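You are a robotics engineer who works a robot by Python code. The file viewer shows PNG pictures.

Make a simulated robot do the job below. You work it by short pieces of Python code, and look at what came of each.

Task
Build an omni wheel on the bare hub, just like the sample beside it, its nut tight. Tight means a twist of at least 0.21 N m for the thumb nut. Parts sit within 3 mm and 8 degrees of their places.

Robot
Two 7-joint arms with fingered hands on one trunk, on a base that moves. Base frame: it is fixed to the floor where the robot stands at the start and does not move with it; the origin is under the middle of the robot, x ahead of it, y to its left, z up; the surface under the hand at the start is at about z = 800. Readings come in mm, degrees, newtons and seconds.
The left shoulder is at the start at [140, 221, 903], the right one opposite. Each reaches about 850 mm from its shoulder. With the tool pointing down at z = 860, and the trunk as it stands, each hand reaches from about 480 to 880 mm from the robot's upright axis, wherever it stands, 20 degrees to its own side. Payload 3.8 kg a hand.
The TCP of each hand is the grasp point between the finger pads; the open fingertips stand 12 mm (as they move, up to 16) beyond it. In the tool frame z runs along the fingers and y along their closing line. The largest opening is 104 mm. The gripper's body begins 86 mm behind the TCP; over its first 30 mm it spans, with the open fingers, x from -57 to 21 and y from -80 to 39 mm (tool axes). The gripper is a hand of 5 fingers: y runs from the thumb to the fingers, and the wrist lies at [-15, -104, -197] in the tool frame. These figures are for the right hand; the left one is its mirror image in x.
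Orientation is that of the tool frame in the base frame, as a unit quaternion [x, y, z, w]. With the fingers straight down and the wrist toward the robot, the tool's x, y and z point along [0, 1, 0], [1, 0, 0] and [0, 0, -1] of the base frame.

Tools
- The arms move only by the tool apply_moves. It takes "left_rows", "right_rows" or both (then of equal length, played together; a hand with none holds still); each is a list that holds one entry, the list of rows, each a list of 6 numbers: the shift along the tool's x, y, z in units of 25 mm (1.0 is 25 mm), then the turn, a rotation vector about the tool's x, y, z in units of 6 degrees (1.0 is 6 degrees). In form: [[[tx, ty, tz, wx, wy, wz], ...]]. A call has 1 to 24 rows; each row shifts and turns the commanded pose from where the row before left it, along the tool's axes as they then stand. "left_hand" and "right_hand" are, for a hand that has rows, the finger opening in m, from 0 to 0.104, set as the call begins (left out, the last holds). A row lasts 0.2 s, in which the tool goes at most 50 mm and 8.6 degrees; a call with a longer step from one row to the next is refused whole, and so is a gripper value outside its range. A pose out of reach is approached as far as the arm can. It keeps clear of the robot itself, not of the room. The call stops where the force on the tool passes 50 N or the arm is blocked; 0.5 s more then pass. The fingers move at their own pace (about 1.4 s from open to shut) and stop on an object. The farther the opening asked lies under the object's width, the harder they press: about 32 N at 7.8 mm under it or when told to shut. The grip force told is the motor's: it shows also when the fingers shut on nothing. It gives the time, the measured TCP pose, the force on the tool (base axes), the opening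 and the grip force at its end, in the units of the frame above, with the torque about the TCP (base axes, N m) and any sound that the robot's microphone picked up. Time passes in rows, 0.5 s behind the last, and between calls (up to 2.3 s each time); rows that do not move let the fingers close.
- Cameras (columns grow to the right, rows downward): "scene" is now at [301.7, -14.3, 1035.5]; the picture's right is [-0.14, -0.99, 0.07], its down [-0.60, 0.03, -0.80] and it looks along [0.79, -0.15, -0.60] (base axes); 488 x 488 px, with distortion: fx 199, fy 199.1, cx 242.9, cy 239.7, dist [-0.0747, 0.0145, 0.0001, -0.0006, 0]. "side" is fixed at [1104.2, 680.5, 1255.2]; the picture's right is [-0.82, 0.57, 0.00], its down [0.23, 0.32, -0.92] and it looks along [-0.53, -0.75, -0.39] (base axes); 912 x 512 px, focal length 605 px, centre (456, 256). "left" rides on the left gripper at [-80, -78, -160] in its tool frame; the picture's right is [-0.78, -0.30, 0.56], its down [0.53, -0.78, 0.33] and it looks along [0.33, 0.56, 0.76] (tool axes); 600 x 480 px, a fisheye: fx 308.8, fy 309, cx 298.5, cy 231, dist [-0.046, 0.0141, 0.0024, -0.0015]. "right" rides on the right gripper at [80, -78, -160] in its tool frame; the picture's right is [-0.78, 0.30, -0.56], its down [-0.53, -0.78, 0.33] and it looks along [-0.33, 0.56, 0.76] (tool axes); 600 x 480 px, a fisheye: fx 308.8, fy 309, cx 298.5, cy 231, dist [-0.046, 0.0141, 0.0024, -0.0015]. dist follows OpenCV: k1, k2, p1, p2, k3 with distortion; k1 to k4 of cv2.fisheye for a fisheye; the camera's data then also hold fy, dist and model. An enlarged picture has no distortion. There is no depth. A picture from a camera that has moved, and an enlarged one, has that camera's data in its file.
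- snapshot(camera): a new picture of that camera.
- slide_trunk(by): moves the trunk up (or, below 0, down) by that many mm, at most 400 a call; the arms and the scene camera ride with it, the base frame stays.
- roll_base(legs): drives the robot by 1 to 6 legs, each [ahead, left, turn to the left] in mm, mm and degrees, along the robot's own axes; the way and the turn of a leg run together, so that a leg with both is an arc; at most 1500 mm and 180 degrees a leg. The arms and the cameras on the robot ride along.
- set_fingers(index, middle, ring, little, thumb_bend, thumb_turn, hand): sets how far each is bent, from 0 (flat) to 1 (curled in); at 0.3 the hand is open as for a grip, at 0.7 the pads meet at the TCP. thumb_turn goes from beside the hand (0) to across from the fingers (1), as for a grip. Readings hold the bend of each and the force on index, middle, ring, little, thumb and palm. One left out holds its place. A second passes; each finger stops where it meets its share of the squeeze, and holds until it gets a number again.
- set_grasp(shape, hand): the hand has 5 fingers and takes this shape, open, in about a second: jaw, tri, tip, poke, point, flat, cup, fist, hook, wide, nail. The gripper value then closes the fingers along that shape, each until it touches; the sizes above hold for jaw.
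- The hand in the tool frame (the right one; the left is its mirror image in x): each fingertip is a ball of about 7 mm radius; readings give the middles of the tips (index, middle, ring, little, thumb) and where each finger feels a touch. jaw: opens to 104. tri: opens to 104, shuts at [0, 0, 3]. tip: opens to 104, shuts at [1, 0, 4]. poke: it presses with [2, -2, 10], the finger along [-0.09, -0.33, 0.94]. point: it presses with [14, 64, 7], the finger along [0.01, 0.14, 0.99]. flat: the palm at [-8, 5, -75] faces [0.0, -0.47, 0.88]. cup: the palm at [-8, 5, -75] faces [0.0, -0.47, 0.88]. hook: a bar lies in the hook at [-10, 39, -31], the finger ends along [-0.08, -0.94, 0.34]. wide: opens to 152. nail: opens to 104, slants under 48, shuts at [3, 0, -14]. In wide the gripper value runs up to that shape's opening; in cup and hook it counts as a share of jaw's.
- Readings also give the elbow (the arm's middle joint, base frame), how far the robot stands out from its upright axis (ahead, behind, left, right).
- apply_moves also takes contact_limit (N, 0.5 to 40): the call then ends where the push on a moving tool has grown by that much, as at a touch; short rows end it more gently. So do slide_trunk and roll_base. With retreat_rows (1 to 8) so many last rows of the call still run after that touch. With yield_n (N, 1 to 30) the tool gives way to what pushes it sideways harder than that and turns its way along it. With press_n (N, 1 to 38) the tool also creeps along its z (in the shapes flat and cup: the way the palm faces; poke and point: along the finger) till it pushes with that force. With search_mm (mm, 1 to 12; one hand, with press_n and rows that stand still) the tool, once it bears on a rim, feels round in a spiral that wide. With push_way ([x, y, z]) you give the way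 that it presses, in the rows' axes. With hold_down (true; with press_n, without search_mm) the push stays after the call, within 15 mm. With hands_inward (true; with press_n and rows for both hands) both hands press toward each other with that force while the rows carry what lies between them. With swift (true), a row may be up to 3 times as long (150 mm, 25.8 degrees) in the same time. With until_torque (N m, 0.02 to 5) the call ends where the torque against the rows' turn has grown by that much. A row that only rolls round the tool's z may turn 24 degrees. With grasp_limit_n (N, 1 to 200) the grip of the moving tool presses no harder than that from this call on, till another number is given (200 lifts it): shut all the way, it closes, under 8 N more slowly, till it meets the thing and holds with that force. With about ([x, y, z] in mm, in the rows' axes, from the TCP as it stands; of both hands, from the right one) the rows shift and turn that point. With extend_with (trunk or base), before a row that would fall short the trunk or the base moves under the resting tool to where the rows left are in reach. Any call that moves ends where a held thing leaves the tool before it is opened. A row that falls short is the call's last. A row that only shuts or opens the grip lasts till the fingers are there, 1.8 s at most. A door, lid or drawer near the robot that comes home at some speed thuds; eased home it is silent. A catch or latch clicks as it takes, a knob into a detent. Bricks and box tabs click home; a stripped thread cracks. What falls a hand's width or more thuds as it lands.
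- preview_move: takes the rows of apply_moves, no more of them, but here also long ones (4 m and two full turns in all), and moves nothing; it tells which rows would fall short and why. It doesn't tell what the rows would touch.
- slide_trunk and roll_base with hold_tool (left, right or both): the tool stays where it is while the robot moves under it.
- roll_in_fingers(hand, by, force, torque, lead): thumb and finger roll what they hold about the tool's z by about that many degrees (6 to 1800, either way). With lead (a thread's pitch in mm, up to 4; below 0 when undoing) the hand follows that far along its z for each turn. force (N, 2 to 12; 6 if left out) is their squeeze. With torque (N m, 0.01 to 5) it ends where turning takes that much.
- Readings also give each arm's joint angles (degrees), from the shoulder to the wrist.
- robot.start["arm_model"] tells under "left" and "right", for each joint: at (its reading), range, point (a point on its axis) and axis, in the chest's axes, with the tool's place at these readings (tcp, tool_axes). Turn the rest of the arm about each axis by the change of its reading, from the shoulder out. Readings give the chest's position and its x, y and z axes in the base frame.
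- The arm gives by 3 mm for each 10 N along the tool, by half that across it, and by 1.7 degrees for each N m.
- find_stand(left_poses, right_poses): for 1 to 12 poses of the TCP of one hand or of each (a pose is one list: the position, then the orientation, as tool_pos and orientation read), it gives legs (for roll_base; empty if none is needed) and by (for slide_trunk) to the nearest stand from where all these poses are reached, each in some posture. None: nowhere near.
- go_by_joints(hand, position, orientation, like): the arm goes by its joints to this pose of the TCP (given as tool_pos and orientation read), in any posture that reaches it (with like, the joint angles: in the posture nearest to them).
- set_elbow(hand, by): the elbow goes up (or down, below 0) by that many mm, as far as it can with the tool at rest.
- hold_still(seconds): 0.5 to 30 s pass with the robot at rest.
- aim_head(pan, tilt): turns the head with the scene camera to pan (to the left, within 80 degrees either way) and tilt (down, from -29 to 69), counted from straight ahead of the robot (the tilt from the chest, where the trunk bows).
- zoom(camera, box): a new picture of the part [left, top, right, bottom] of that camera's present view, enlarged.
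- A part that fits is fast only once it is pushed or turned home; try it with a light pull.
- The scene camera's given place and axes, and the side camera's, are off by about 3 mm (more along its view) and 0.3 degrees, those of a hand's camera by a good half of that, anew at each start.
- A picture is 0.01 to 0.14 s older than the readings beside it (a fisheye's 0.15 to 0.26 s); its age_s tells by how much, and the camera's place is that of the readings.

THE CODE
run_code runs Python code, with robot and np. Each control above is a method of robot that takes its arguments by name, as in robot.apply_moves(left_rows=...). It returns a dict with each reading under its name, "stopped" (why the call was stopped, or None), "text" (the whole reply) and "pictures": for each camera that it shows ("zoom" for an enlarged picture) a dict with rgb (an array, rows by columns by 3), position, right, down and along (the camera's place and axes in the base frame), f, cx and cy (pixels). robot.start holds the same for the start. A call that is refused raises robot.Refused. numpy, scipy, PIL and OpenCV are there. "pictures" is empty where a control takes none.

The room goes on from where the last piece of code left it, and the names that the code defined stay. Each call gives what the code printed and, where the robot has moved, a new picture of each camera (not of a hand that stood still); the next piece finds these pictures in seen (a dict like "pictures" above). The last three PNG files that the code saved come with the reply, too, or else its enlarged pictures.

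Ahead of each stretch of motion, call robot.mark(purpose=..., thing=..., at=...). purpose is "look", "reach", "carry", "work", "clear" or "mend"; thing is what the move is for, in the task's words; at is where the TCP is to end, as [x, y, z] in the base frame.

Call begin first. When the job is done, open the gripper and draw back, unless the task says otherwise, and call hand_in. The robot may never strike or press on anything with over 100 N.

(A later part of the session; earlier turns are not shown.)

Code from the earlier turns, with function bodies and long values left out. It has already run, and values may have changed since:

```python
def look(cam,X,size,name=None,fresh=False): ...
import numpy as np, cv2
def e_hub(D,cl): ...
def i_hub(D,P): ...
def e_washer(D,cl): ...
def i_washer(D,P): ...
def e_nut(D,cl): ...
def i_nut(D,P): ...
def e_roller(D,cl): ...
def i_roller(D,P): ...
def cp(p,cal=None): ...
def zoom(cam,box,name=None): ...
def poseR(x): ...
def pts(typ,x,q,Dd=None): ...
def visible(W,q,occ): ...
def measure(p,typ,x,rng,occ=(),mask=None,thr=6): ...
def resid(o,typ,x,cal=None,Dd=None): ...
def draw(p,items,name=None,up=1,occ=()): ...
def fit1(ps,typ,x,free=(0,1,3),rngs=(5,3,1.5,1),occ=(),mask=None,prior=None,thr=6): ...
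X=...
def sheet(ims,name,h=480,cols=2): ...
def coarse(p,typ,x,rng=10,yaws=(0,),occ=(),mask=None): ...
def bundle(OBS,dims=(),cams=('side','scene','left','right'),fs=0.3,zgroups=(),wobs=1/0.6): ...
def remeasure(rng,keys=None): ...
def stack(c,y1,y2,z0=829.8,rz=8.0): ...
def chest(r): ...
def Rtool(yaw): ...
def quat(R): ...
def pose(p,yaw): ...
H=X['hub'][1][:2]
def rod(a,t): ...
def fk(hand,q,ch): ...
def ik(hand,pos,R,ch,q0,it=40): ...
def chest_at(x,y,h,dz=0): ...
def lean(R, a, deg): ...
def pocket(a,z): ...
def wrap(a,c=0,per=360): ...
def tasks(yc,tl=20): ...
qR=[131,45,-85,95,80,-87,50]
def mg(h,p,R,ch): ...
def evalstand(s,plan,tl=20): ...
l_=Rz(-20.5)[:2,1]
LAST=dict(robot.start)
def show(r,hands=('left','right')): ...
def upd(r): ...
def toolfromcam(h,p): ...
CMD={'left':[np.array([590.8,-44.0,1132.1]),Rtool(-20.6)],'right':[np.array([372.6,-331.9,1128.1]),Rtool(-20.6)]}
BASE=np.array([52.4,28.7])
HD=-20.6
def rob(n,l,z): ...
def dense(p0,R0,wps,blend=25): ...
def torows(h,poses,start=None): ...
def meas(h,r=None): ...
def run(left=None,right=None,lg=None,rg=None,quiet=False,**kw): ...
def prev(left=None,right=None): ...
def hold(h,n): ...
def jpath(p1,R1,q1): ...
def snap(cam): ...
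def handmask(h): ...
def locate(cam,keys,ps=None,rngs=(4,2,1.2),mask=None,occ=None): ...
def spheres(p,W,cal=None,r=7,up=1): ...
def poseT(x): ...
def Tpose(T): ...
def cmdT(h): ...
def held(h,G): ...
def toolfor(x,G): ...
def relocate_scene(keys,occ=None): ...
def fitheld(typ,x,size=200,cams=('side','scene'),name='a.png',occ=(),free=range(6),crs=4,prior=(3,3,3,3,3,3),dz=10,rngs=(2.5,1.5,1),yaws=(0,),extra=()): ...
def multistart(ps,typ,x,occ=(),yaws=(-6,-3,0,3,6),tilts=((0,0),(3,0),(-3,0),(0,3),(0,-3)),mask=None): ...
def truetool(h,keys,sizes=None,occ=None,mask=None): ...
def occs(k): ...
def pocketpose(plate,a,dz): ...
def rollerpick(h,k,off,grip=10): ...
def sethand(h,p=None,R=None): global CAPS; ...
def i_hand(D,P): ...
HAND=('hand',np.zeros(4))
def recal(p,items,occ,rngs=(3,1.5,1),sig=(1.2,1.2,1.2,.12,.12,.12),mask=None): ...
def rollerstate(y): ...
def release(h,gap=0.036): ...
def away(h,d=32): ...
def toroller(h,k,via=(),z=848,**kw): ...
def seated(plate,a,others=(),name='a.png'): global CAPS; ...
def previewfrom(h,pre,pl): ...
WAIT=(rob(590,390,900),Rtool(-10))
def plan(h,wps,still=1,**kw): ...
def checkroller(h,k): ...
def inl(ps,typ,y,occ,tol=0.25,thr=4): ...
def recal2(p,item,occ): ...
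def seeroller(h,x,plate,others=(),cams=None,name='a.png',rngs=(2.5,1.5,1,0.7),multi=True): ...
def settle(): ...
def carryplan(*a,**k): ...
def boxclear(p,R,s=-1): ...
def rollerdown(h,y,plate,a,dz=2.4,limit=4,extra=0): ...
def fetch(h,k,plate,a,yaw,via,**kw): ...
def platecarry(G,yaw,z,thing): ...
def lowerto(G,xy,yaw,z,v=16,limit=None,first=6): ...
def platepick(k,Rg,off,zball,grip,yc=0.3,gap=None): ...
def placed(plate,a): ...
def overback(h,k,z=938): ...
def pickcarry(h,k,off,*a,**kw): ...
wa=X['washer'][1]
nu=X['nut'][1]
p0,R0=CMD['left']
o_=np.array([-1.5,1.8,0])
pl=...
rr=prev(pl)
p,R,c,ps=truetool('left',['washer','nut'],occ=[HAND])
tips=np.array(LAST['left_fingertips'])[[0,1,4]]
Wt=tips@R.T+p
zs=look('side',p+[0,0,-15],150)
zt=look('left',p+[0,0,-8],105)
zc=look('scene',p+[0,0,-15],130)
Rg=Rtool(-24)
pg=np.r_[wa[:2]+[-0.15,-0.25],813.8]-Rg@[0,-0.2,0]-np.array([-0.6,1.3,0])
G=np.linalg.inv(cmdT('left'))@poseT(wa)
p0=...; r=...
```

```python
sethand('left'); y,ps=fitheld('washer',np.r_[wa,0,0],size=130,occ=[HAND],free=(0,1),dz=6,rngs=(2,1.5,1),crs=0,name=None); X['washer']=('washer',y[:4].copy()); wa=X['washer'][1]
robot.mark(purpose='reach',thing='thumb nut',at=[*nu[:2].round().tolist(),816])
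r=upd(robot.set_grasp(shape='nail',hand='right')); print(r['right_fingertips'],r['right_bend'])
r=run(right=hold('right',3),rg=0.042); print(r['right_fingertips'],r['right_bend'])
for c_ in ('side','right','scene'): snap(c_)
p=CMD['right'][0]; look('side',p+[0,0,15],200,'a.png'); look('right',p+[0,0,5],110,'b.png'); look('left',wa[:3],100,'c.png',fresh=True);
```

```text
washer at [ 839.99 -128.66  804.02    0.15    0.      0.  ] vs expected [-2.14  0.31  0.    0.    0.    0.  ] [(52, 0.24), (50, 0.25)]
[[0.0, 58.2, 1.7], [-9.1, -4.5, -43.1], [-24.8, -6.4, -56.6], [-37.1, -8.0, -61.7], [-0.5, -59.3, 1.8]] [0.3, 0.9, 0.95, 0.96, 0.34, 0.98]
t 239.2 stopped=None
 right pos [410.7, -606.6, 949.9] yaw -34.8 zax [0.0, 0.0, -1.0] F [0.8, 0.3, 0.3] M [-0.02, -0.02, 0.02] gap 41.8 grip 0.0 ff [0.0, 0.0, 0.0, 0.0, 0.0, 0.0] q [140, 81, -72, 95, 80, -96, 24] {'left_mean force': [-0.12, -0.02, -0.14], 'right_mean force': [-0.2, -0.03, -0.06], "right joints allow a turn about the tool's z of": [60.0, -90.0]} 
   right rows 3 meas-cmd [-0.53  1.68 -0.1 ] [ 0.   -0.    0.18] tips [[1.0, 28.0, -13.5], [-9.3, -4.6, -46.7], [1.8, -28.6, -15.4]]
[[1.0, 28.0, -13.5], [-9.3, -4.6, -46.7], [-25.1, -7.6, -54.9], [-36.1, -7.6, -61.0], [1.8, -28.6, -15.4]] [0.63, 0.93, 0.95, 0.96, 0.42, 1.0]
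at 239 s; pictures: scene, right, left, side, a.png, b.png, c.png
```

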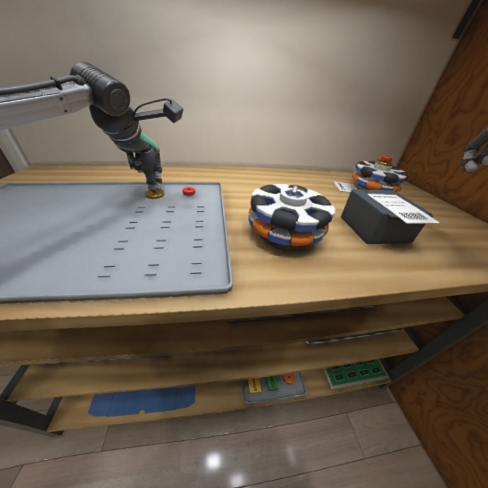

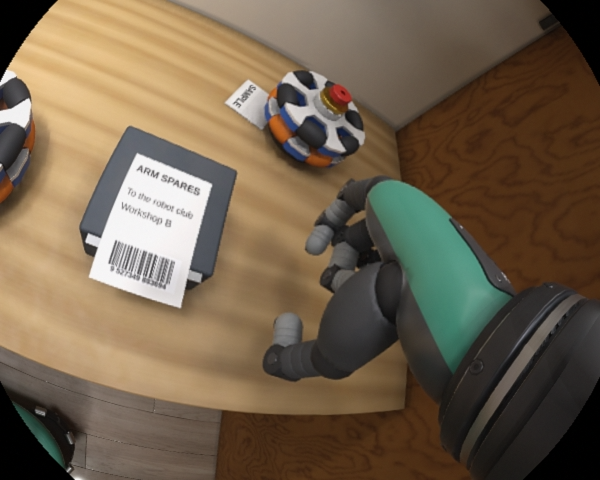

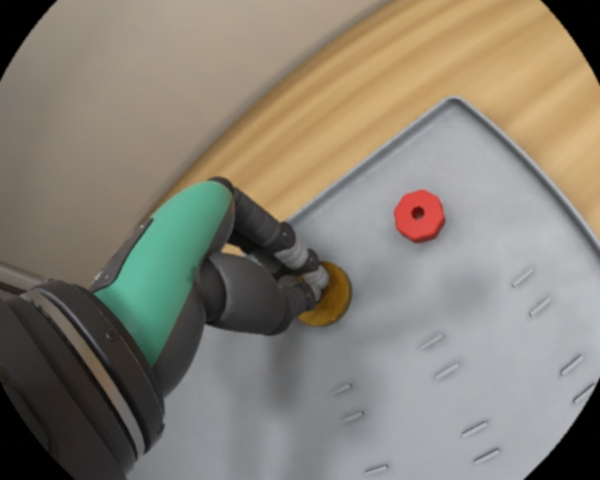

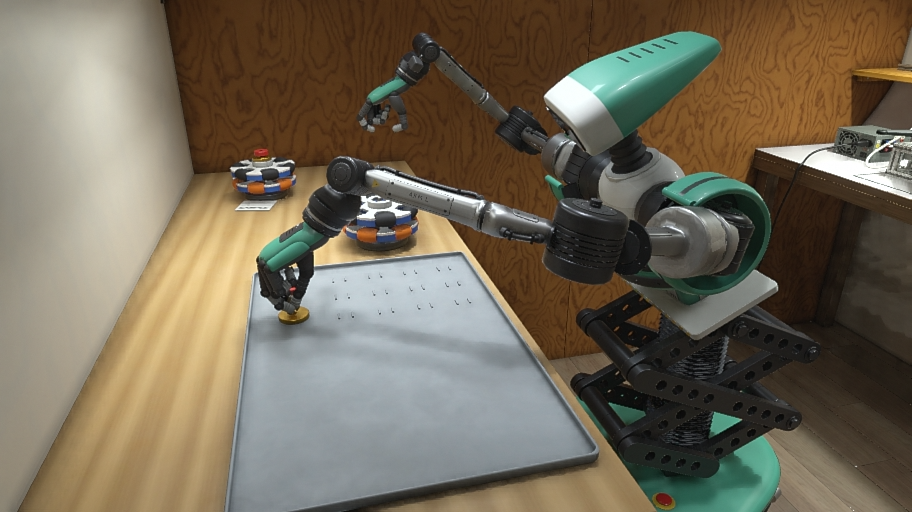

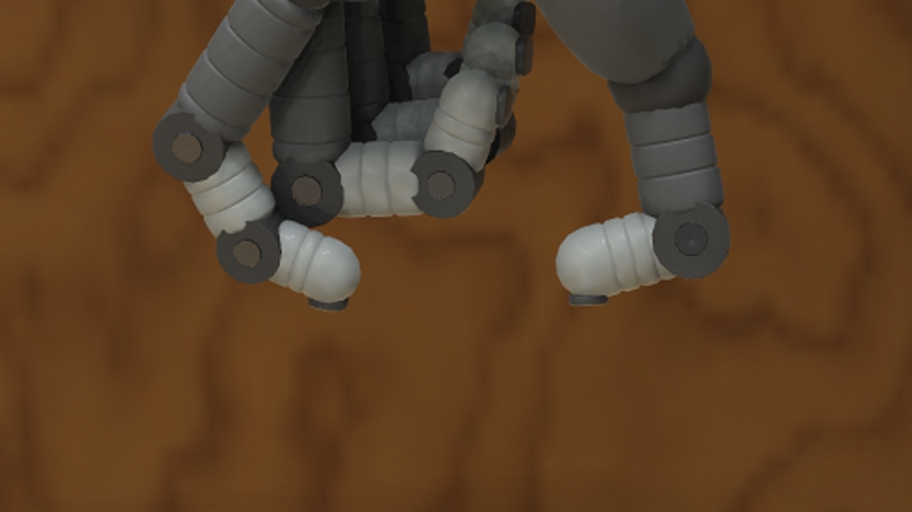

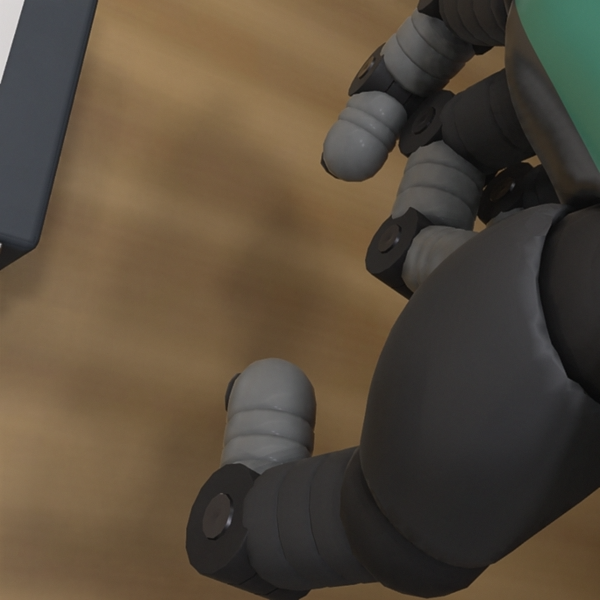

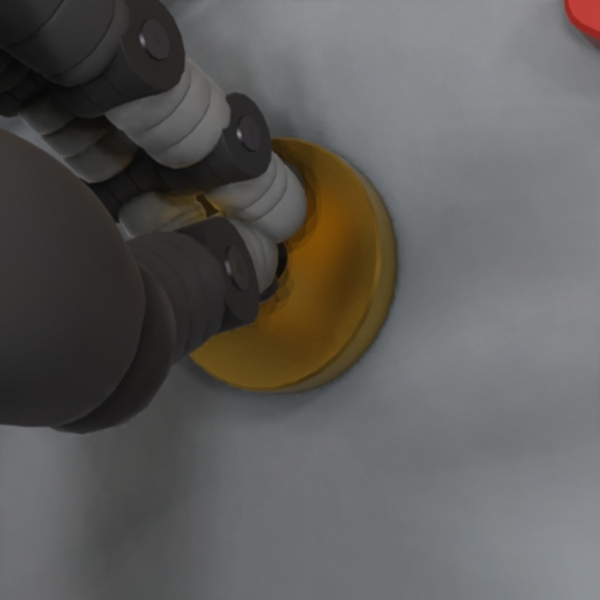

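```python
CH=chest_at(*BASE,HD,2)
for yv in (-20,-5,10,25): print(yv,[round(ik('right',np.r_[P[:2],z],Rtool(yv),CH,qR)[1]) for P,z in ((wa,798),(wa,900),(nu,798),(H,885),(H,925))])
Rw=Rtool(5); p0,R0=CMD['left']
pl=plan('left',[(p0+[0,0,45],R0,25),WAIT],v=40,v0=10,still=0)
pr=hold('right',1)+plan('right',[(rob(660,-157,950),Rtool(-15),70),(np.r_[wa[:2],880],Rw,35),(np.r_[wa[:2],820],Rw)],v=42,v0=10,v1=7,still=2)
n=max(len(pl),len(pr)); a_=pl+[pl[-1]]*(n-len(pl)); print(n,[round((a[0]-b[0])[:2]@l_) for a,b in zip(a_,pr)])
rr=prev(pl,pr)
robot.mark(purpose='mend',thing='brass washer that slipped from the first grip',at=[*wa[:2].round().tolist(),798])
if 'every row' in rr['text']: r=run(left=pl,right=pr,lg=0.060,rg=0.053)
```

```text
-20 [-69, -62, 16, 26, 23]
-5 [-34, -45, 20, 31, 28]
10 [-53, -49, 19, 35, 31]
25 [-38, -61, -5, 36, 32]
23 [599, 589, 589, 581, 572, 563, 554, 545, 536, 523, 504, 480, 444, 409, 373, 338, 302, 270, 261, 261, 261, 261, 261]
23 right hand would fall short: row 18 (row 18: the arm is stretched; short by 38.0 mm and 3.0 degrees; no clear posture reaches the last pose from here; it does with the base 100.0 mm ahead and 0.0 to the left; it does with the tool turned by [23.0, -19.0, 0.0] degrees about the base axes; with extend_with the robot looks for a place from which the rows are in reach)
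left fingertips at the last pose, as now bent (base frame): [[741.0, 178.0, 897.0], [744.0, 195.0, 898.0], [741.0, 212.0, 968.0], [742.0, 224.0, 973.0], [736.0, 188.0, 899.0]]
right fingertips at the last pose, as now bent (base frame): [[867.0, -123.0, 833.0], [836.0, -136.0, 866.0], [834.0, -152.0, 874.0], [834.0, -163.0, 880.0], [810.0, -127.0, 834.0]]
at 239 s; pictures: scene, side
```

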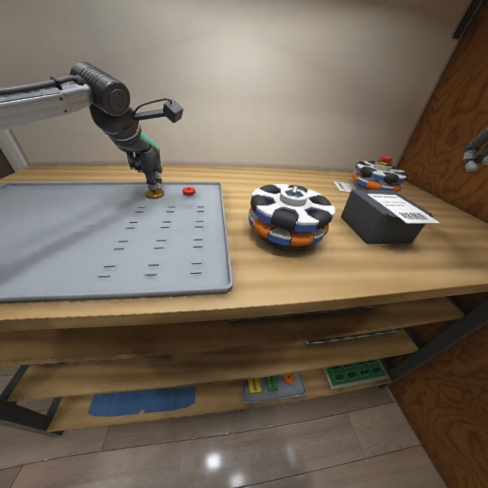

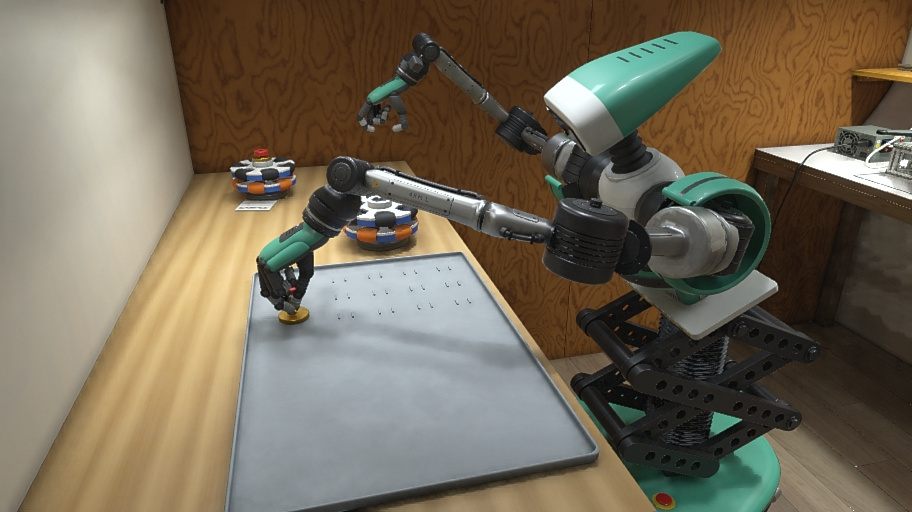

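```python
robot.mark(purpose='mend',thing='brass washer that slipped from the first grip',at=[*wa[:2].round().tolist(),798])
print(CMD['left'][0])
Rg=Rtool(-24); r=run(left=[(np.r_[wa[:2],835],Rg)],quiet=True)
r=upd(robot.set_grasp(shape='nail',hand='left')); print(r['left_fingertips'],r['left_finger forces'])
r=run(left=[(np.r_[wa[:2],z],Rg) for z in (834,831,826,820,815,815,815)],lg=0.053)
sethand('left'); snap('side'); snap('scene'); snap('left'); p,R=meas('left')
tips=np.array(LAST['left_fingertips'])[[0,4]]; Wt=tips@R.T+p
zs=look('side',p+[0,0,4],130); zt=look('left',p+[0,0,4],105); zc=look('scene',p+[0,0,4],130)
sheet([spheres(zs,Wt),spheres(zt,Wt),spheres(zc,Wt)],'a.png',h=512)
```

```text
[ 841.9 -129.7  826.6]
[[-3.3, 51.1, 5.0], [8.8, -5.2, -45.8], [26.0, -6.9, -57.3], [36.1, -8.5, -64.3], [-0.9, -54.2, 3.3]] [0.0, 0.0, 0.0, 0.1, 0.1, 0.0]
t 242.8 stopped=None
 left pos [839.3, -127.3, 817.0] yaw -24.0 zax [0.0, 0.0, -1.0] F [-0.3, -0.4, 0.2] M [-0.01, -0.02, 0.02] gap 53.2 grip 0.0 ff [0.1, 0.0, 0.1, 0.0, 0.1, 0.0] q [129, 26, -90, 62, 76, -68, 36] {'left_mean force': [0.02, -0.02, -0.28], 'right_mean force': [0.07, 0.05, 0.16], "left joints allow a turn about the tool's z of": [50.0, -60.0]} 
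   left rows 7 meas-cmd [-0.69  1.36  2.  ] [0.   0.   0.01] tips [[0.0, 33.1, -9.5], [8.0, -3.6, -47.6], [-0.8, -33.2, -11.4]]
at 243 s; pictures: scene, left, side, a.png
```

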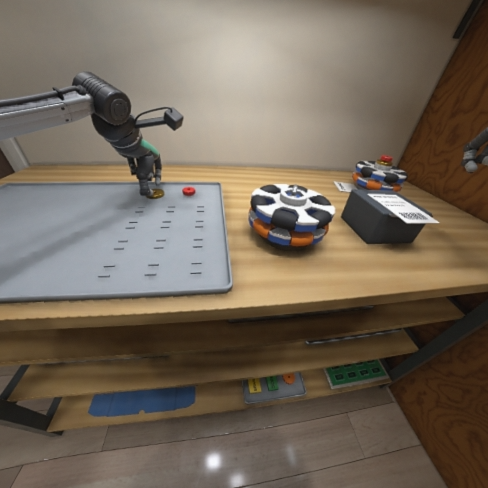

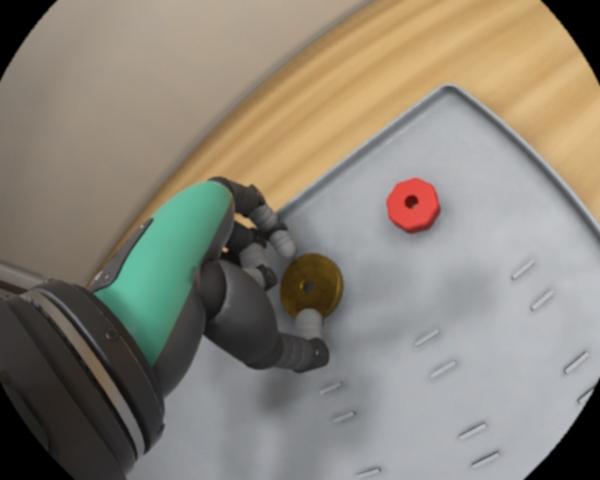

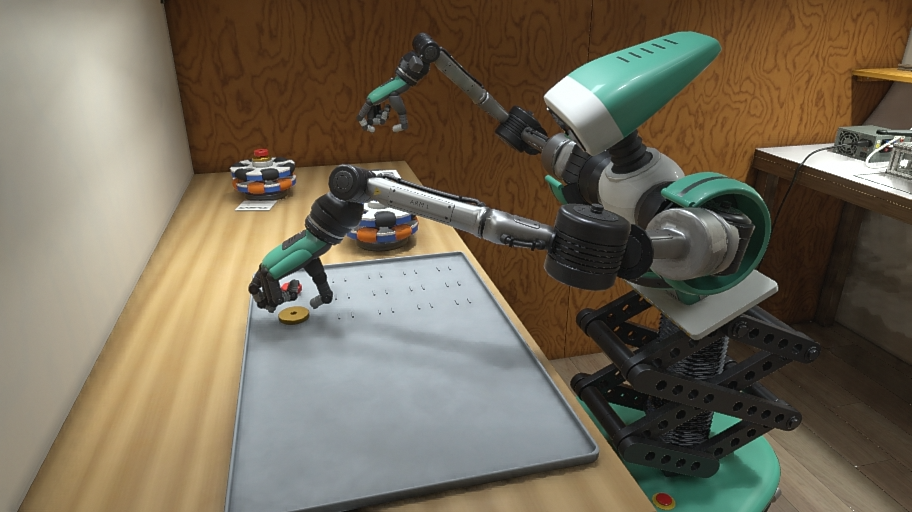

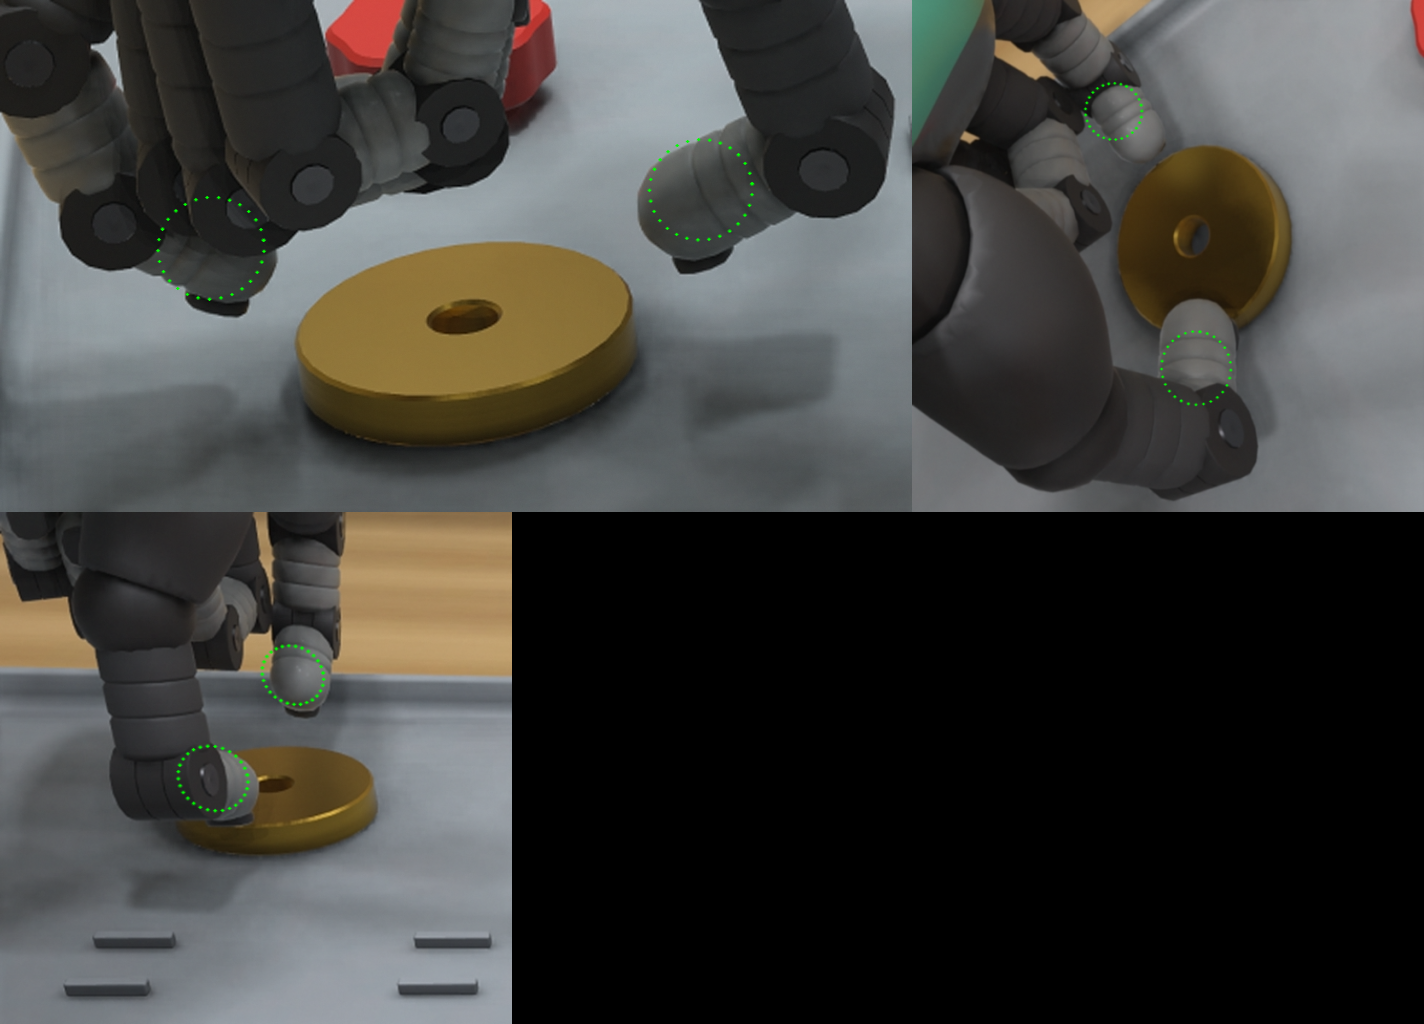

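```python
import inspect
for c in ('left','side','scene'): snap(c)
a=look('left',wa[:3]+[0,0,8],130); b=look('side',wa[:3]+[0,0,12],110); c=look('scene',wa[:3]+[0,0,12],170)
sheet([draw(p,[('washer',X['washer'][1])]) for p in (a,b,c)],'a.png',h=512)
```

```text
at 243 s; pictures: a.png
```

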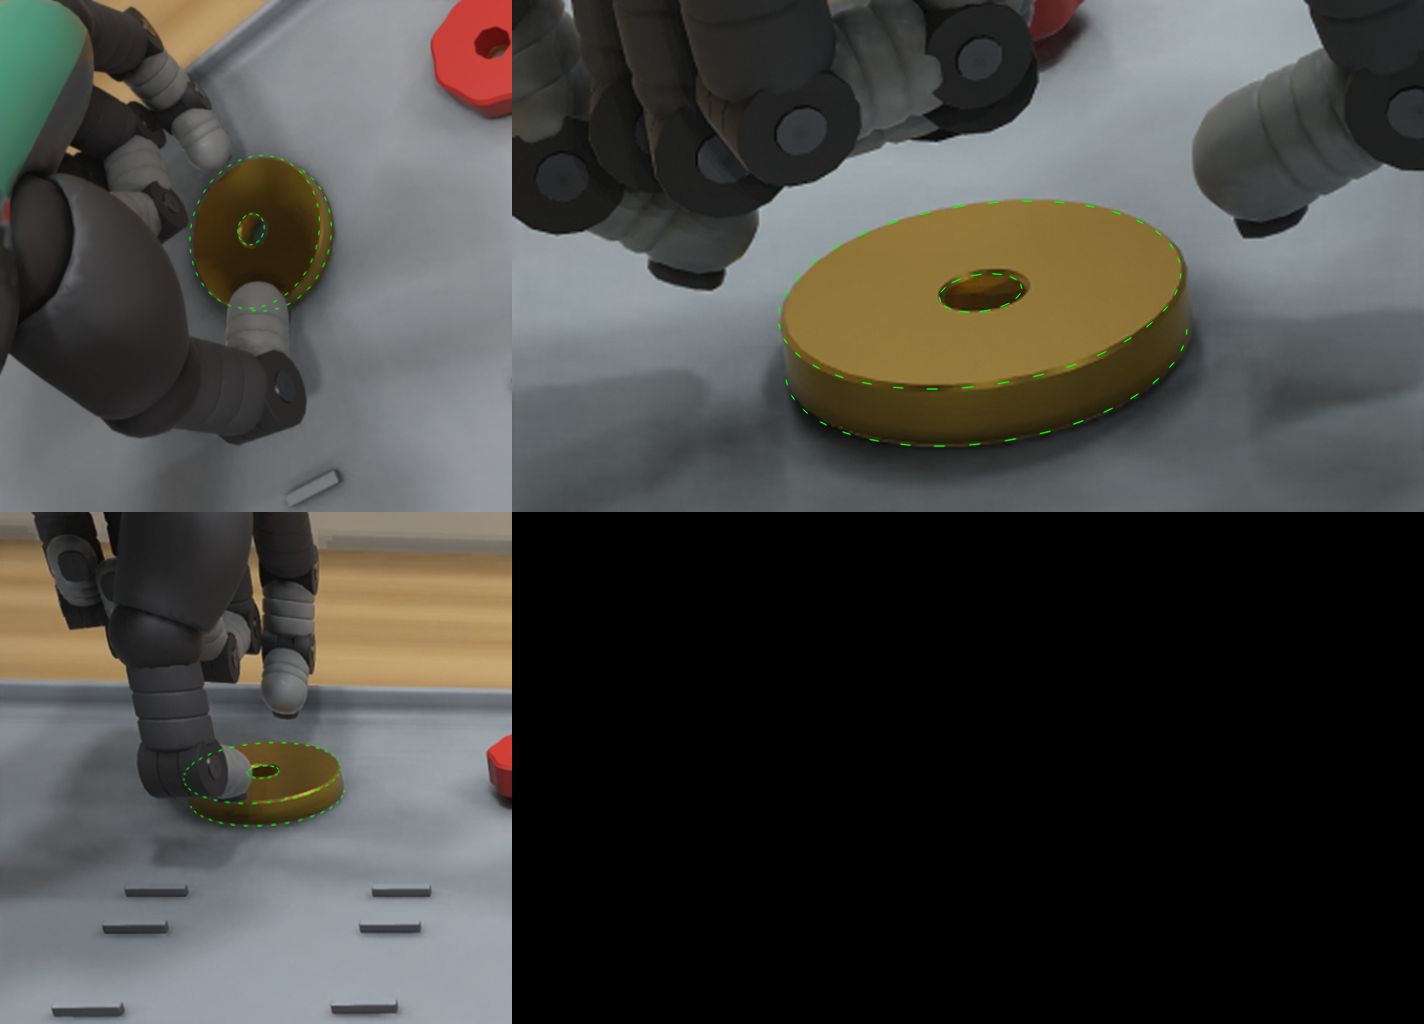

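```python
robot.mark(purpose='mend',thing='brass washer',at=[840.0,-128.7,798])
p0,R0=CMD['left']
pl=plan('left',[(np.array([p0[0],p0[1],801.5]),R0)],v=22,v0=10,v1=6,still=2)
r=run(left=pl,lg=0.0485,contact_limit=4)
for c in ('left','side','scene'): snap(c)
a=look('left',wa[:3]+[0,0,8],110); b=look('side',wa[:3]+[0,0,10],100); c=look('scene',wa[:3]+[0,0,12],150)
sheet([draw(p,[('washer',X['washer'][1])]) for p in (a,b,c)],'a.png',h=512)
```

```text
t 244.2 stopped=None
 left pos [837.9, -128.2, 803.3] yaw -24.0 zax [0.0, 0.0, -1.0] F [0.3, -0.2, -0.1] M [-0.01, 0.02, -0.04] gap 48.7 grip 0.0 ff [0.1, 0.0, 0.0, 0.0, 0.1, 0.1] q [128, 26, -91, 63, 75, -67, 37] {'left_mean force': [0.36, -0.28, 0.99], 'right_mean force': [-0.02, 0.24, 0.01], "left joints allow a turn about the tool's z of": [60.0, -60.0]} 
   left rows 4 meas-cmd [-2.09  0.46  1.8 ] [0.   0.   0.01] tips [[-0.1, 31.8, -13.4], [8.0, -3.6, -47.6], [-1.3, -33.4, -13.6]]
at 244 s; pictures: scene, left, side, a.png
```

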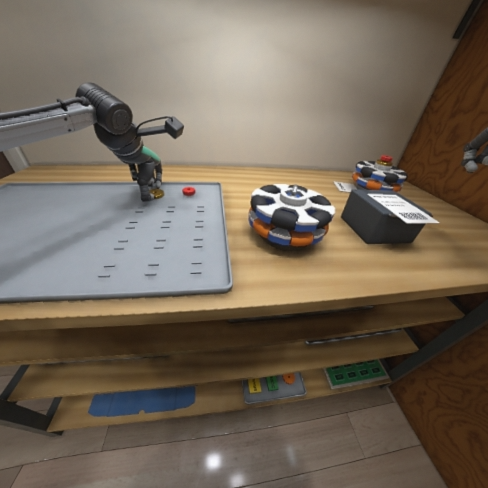

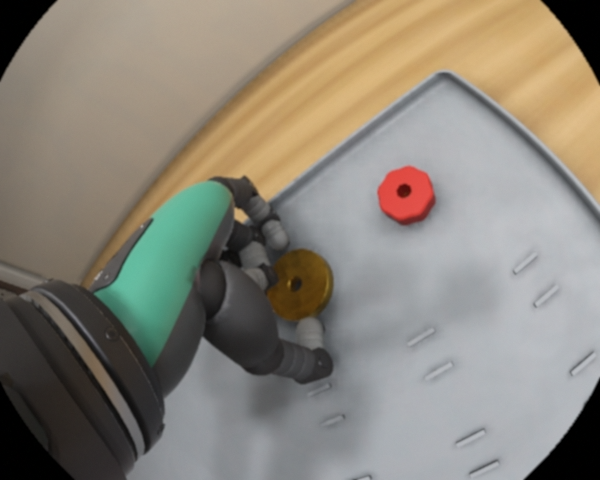

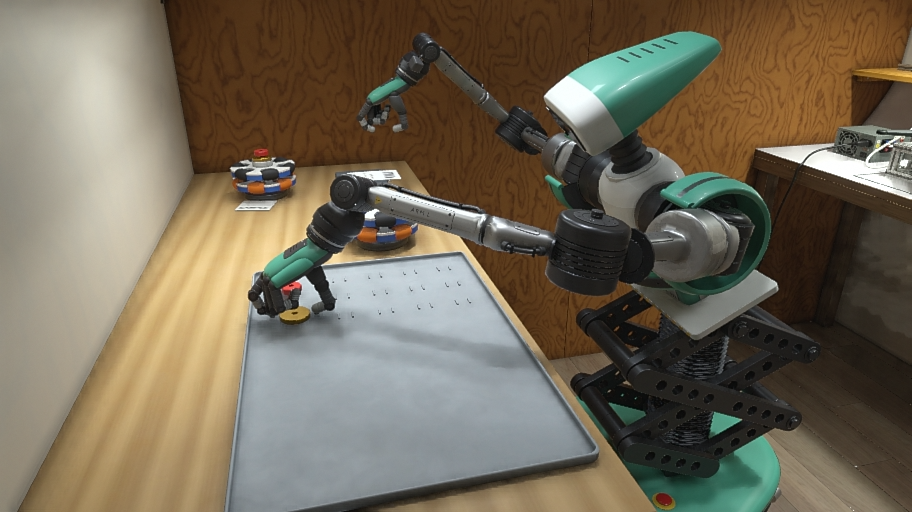

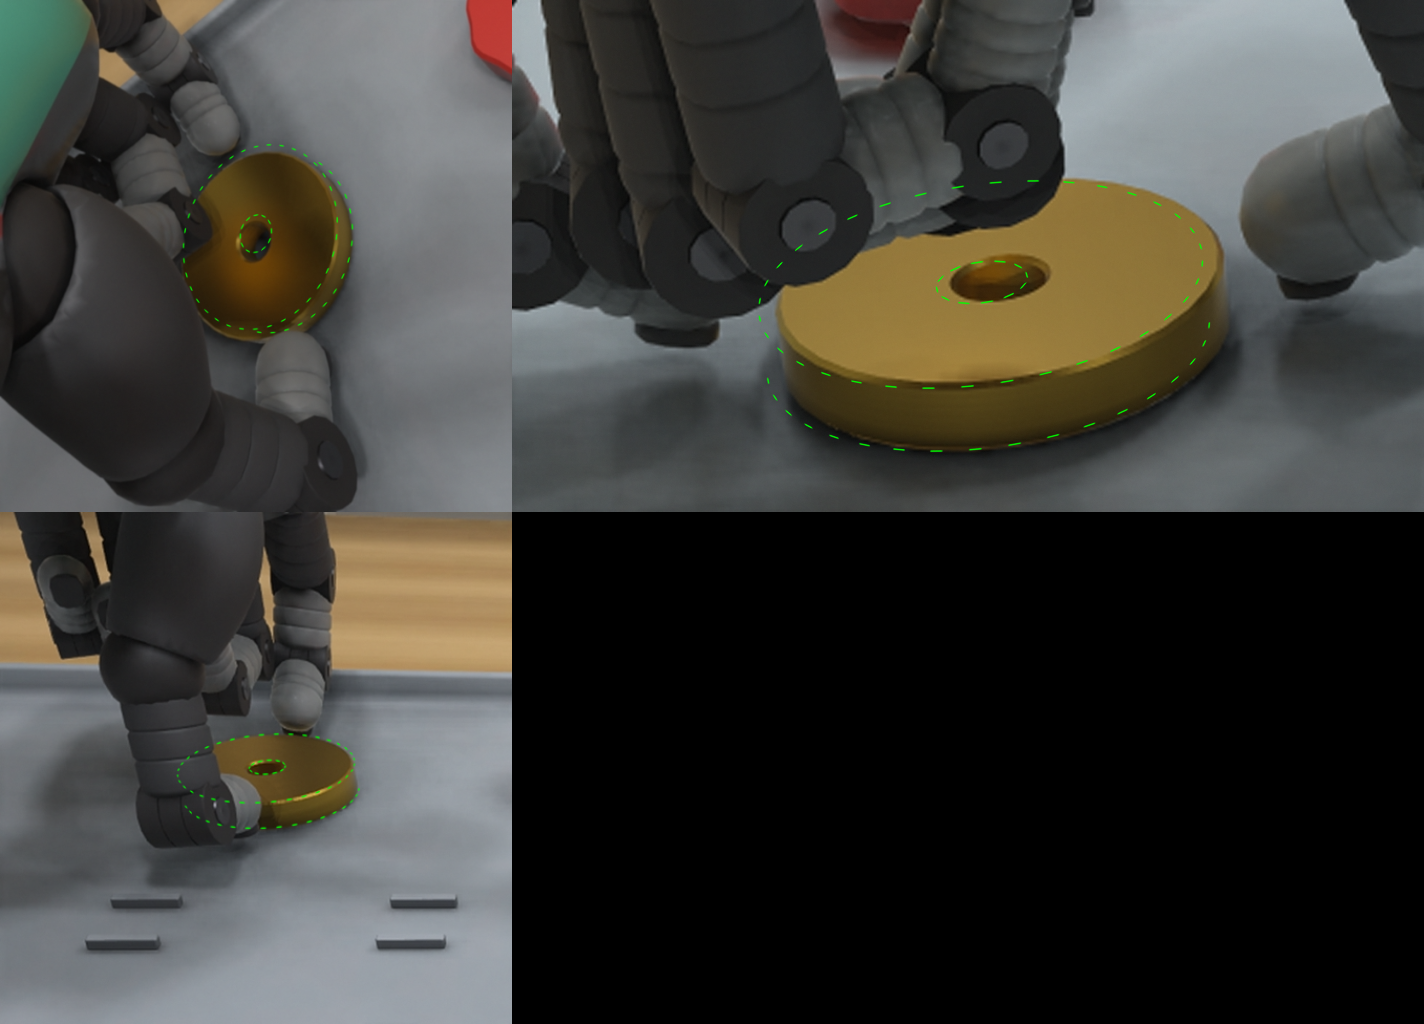

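```python
sethand('left')
w_,ps=fitheld('washer',np.r_[wa[:3],0,0,0],size=110,free=(0,1),dz=6,occ=[HAND],crs=0,rngs=(3,2,1),name='b.png')
p,R=CMD['left']; print('washer in tool',R.T@(w_[:3]-p))
t=np.array(LAST['left_fingertips'])[[0,4]]
W=[R@x+p for x in t]
a=look('left',wa[:3]+[0,0,8],110); b=look('side',wa[:3]+[0,0,10],110); c=look('scene',wa[:3]+[0,0,12],150)
sheet([spheres(q,W) for q in (a,b,c)],'a.png',h=512)
try: truetool('left',['nut'],occ=[])
except Exception as e: print(e)
```

```text
washer at [ 838.39 -127.82  804.02    0.      0.      0.  ] vs expected [-1.61  0.84  0.    0.    0.    0.  ] [(33, 0.12), (34, 0.27)]
washer in tool [ 0.11 -1.81 -2.52]
left true-cmd [-0.61  0.28  0.71] [ 0.05 -0.1  -0.02] fit 63 0.27
at 244 s; pictures: b.png, a.png
```

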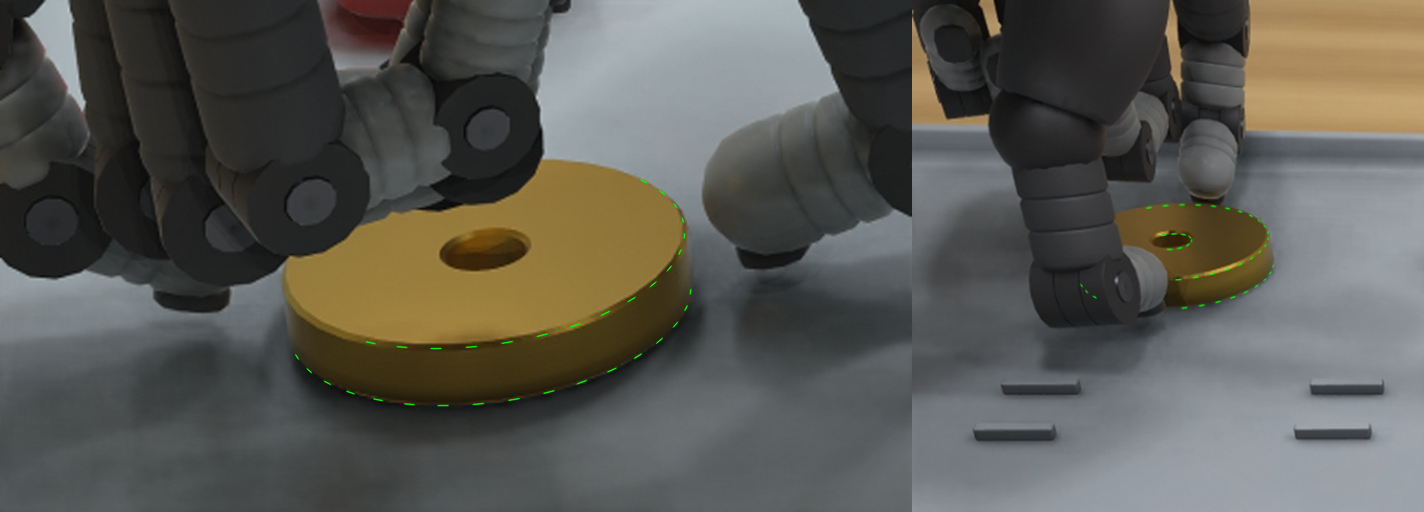

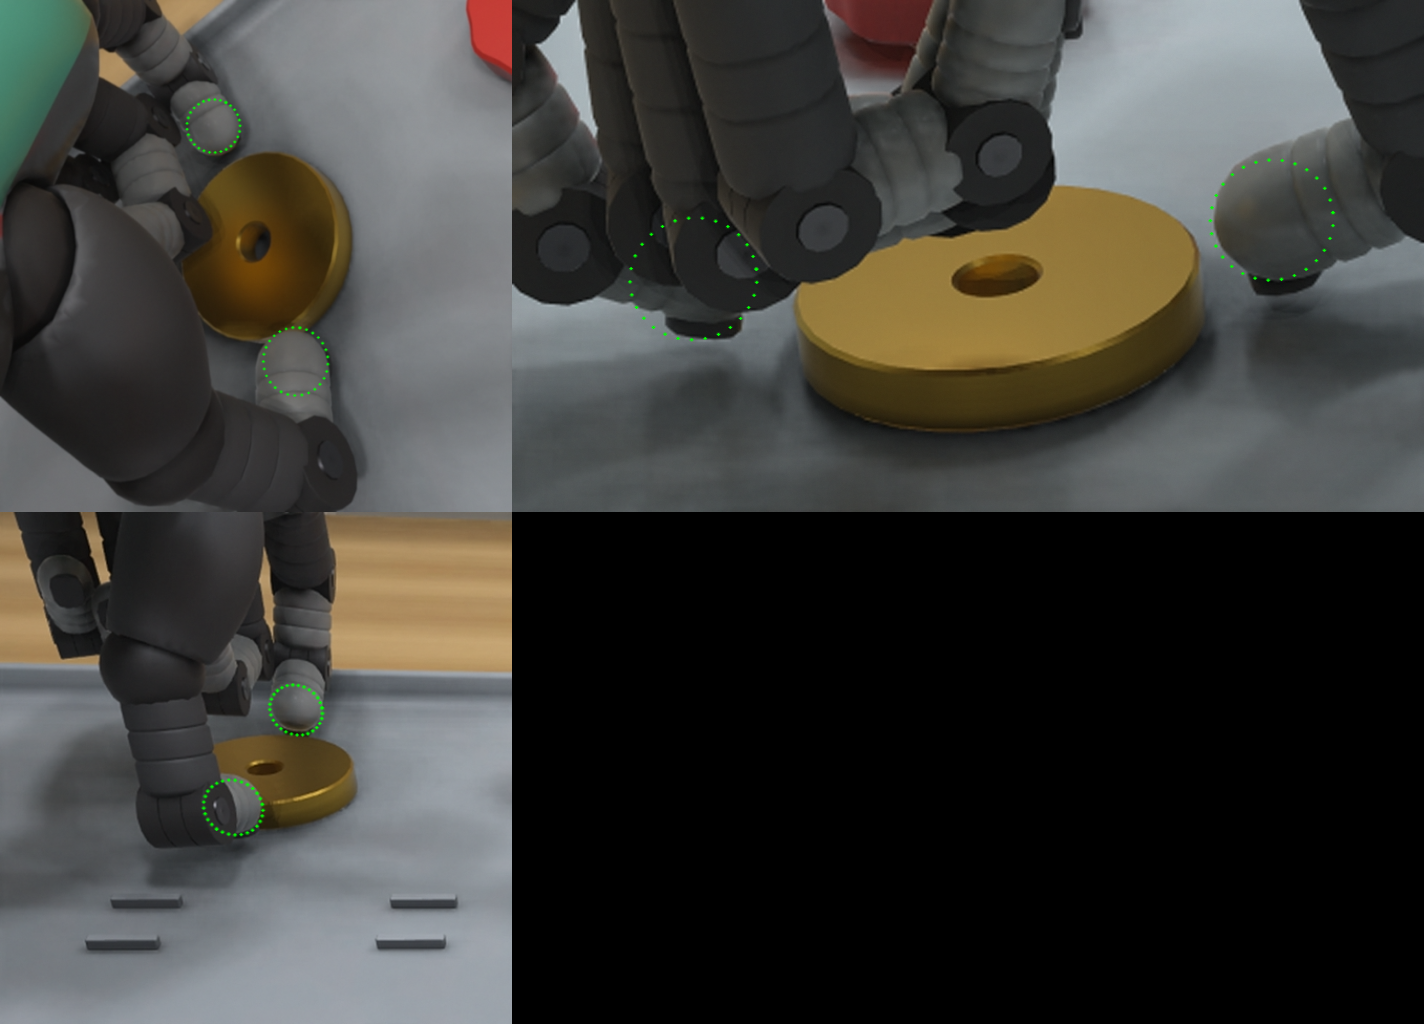

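```python
X['washer']=('washer',np.r_[w_[:3],0]); wa=X['washer'][1]
r=upd(robot.apply_moves(left_rows=[[[0]*6]*4],press_n=3)); show(r,['left']); print(r['left_fingertips'])
b0=look('side',wa[:3]+[0,0,10],110,fresh=True)
zt=r['left_tool_pos'][2]
if r['left_mean force'][2]>1.8 and zt<801.5:
    r=upd(robot.apply_moves(left_rows=[[[0]*6]*4],left_hand=0.0,grasp_limit_n=6,press_n=3)); show(r,['left']); print(r['left_fingertips'])
for c in ('left','side','scene'): snap(c)
a=look('left',wa[:3]+[0,0,8],110); b=look('side',wa[:3]+[0,0,10],110); c=look('scene',wa[:3]+[0,0,12],150)
sheet([draw(p,[('washer',X['washer'][1])]) for p in (a,b,c,b0)],'a.png',h=512)
```

```text
t 245.3 stopped=None
 left pos [838.6, -127.9, 798.0] yaw -24.0 zax [0.0, 0.0, -1.0] F [-0.2, -0.2, 1.3] M [-0.01, 0.04, -0.01] gap 48.2 grip 0.1 ff [0.0, 0.0, 0.0, 0.0, 1.1, 0.0] q [128, 26, -91, 63, 75, -67, 37] {'left_mean force': [0.08, 0.01, 0.15], 'left_touch': [None, None, None, None, [3.2, -26.0, -6.0]], 'right_mean force': [-0.05, -0.01, -0.04], "left joints allow a turn about the tool's z of": [50.0, -60.0]} 
[[-0.1, 31.8, -13.4], [8.0, -3.6, -47.6], [24.9, -7.3, -54.8], [35.6, -7.7, -61.9], [-1.5, -31.2, -13.4]]
at 245 s; pictures: scene, left, side, a.png
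```

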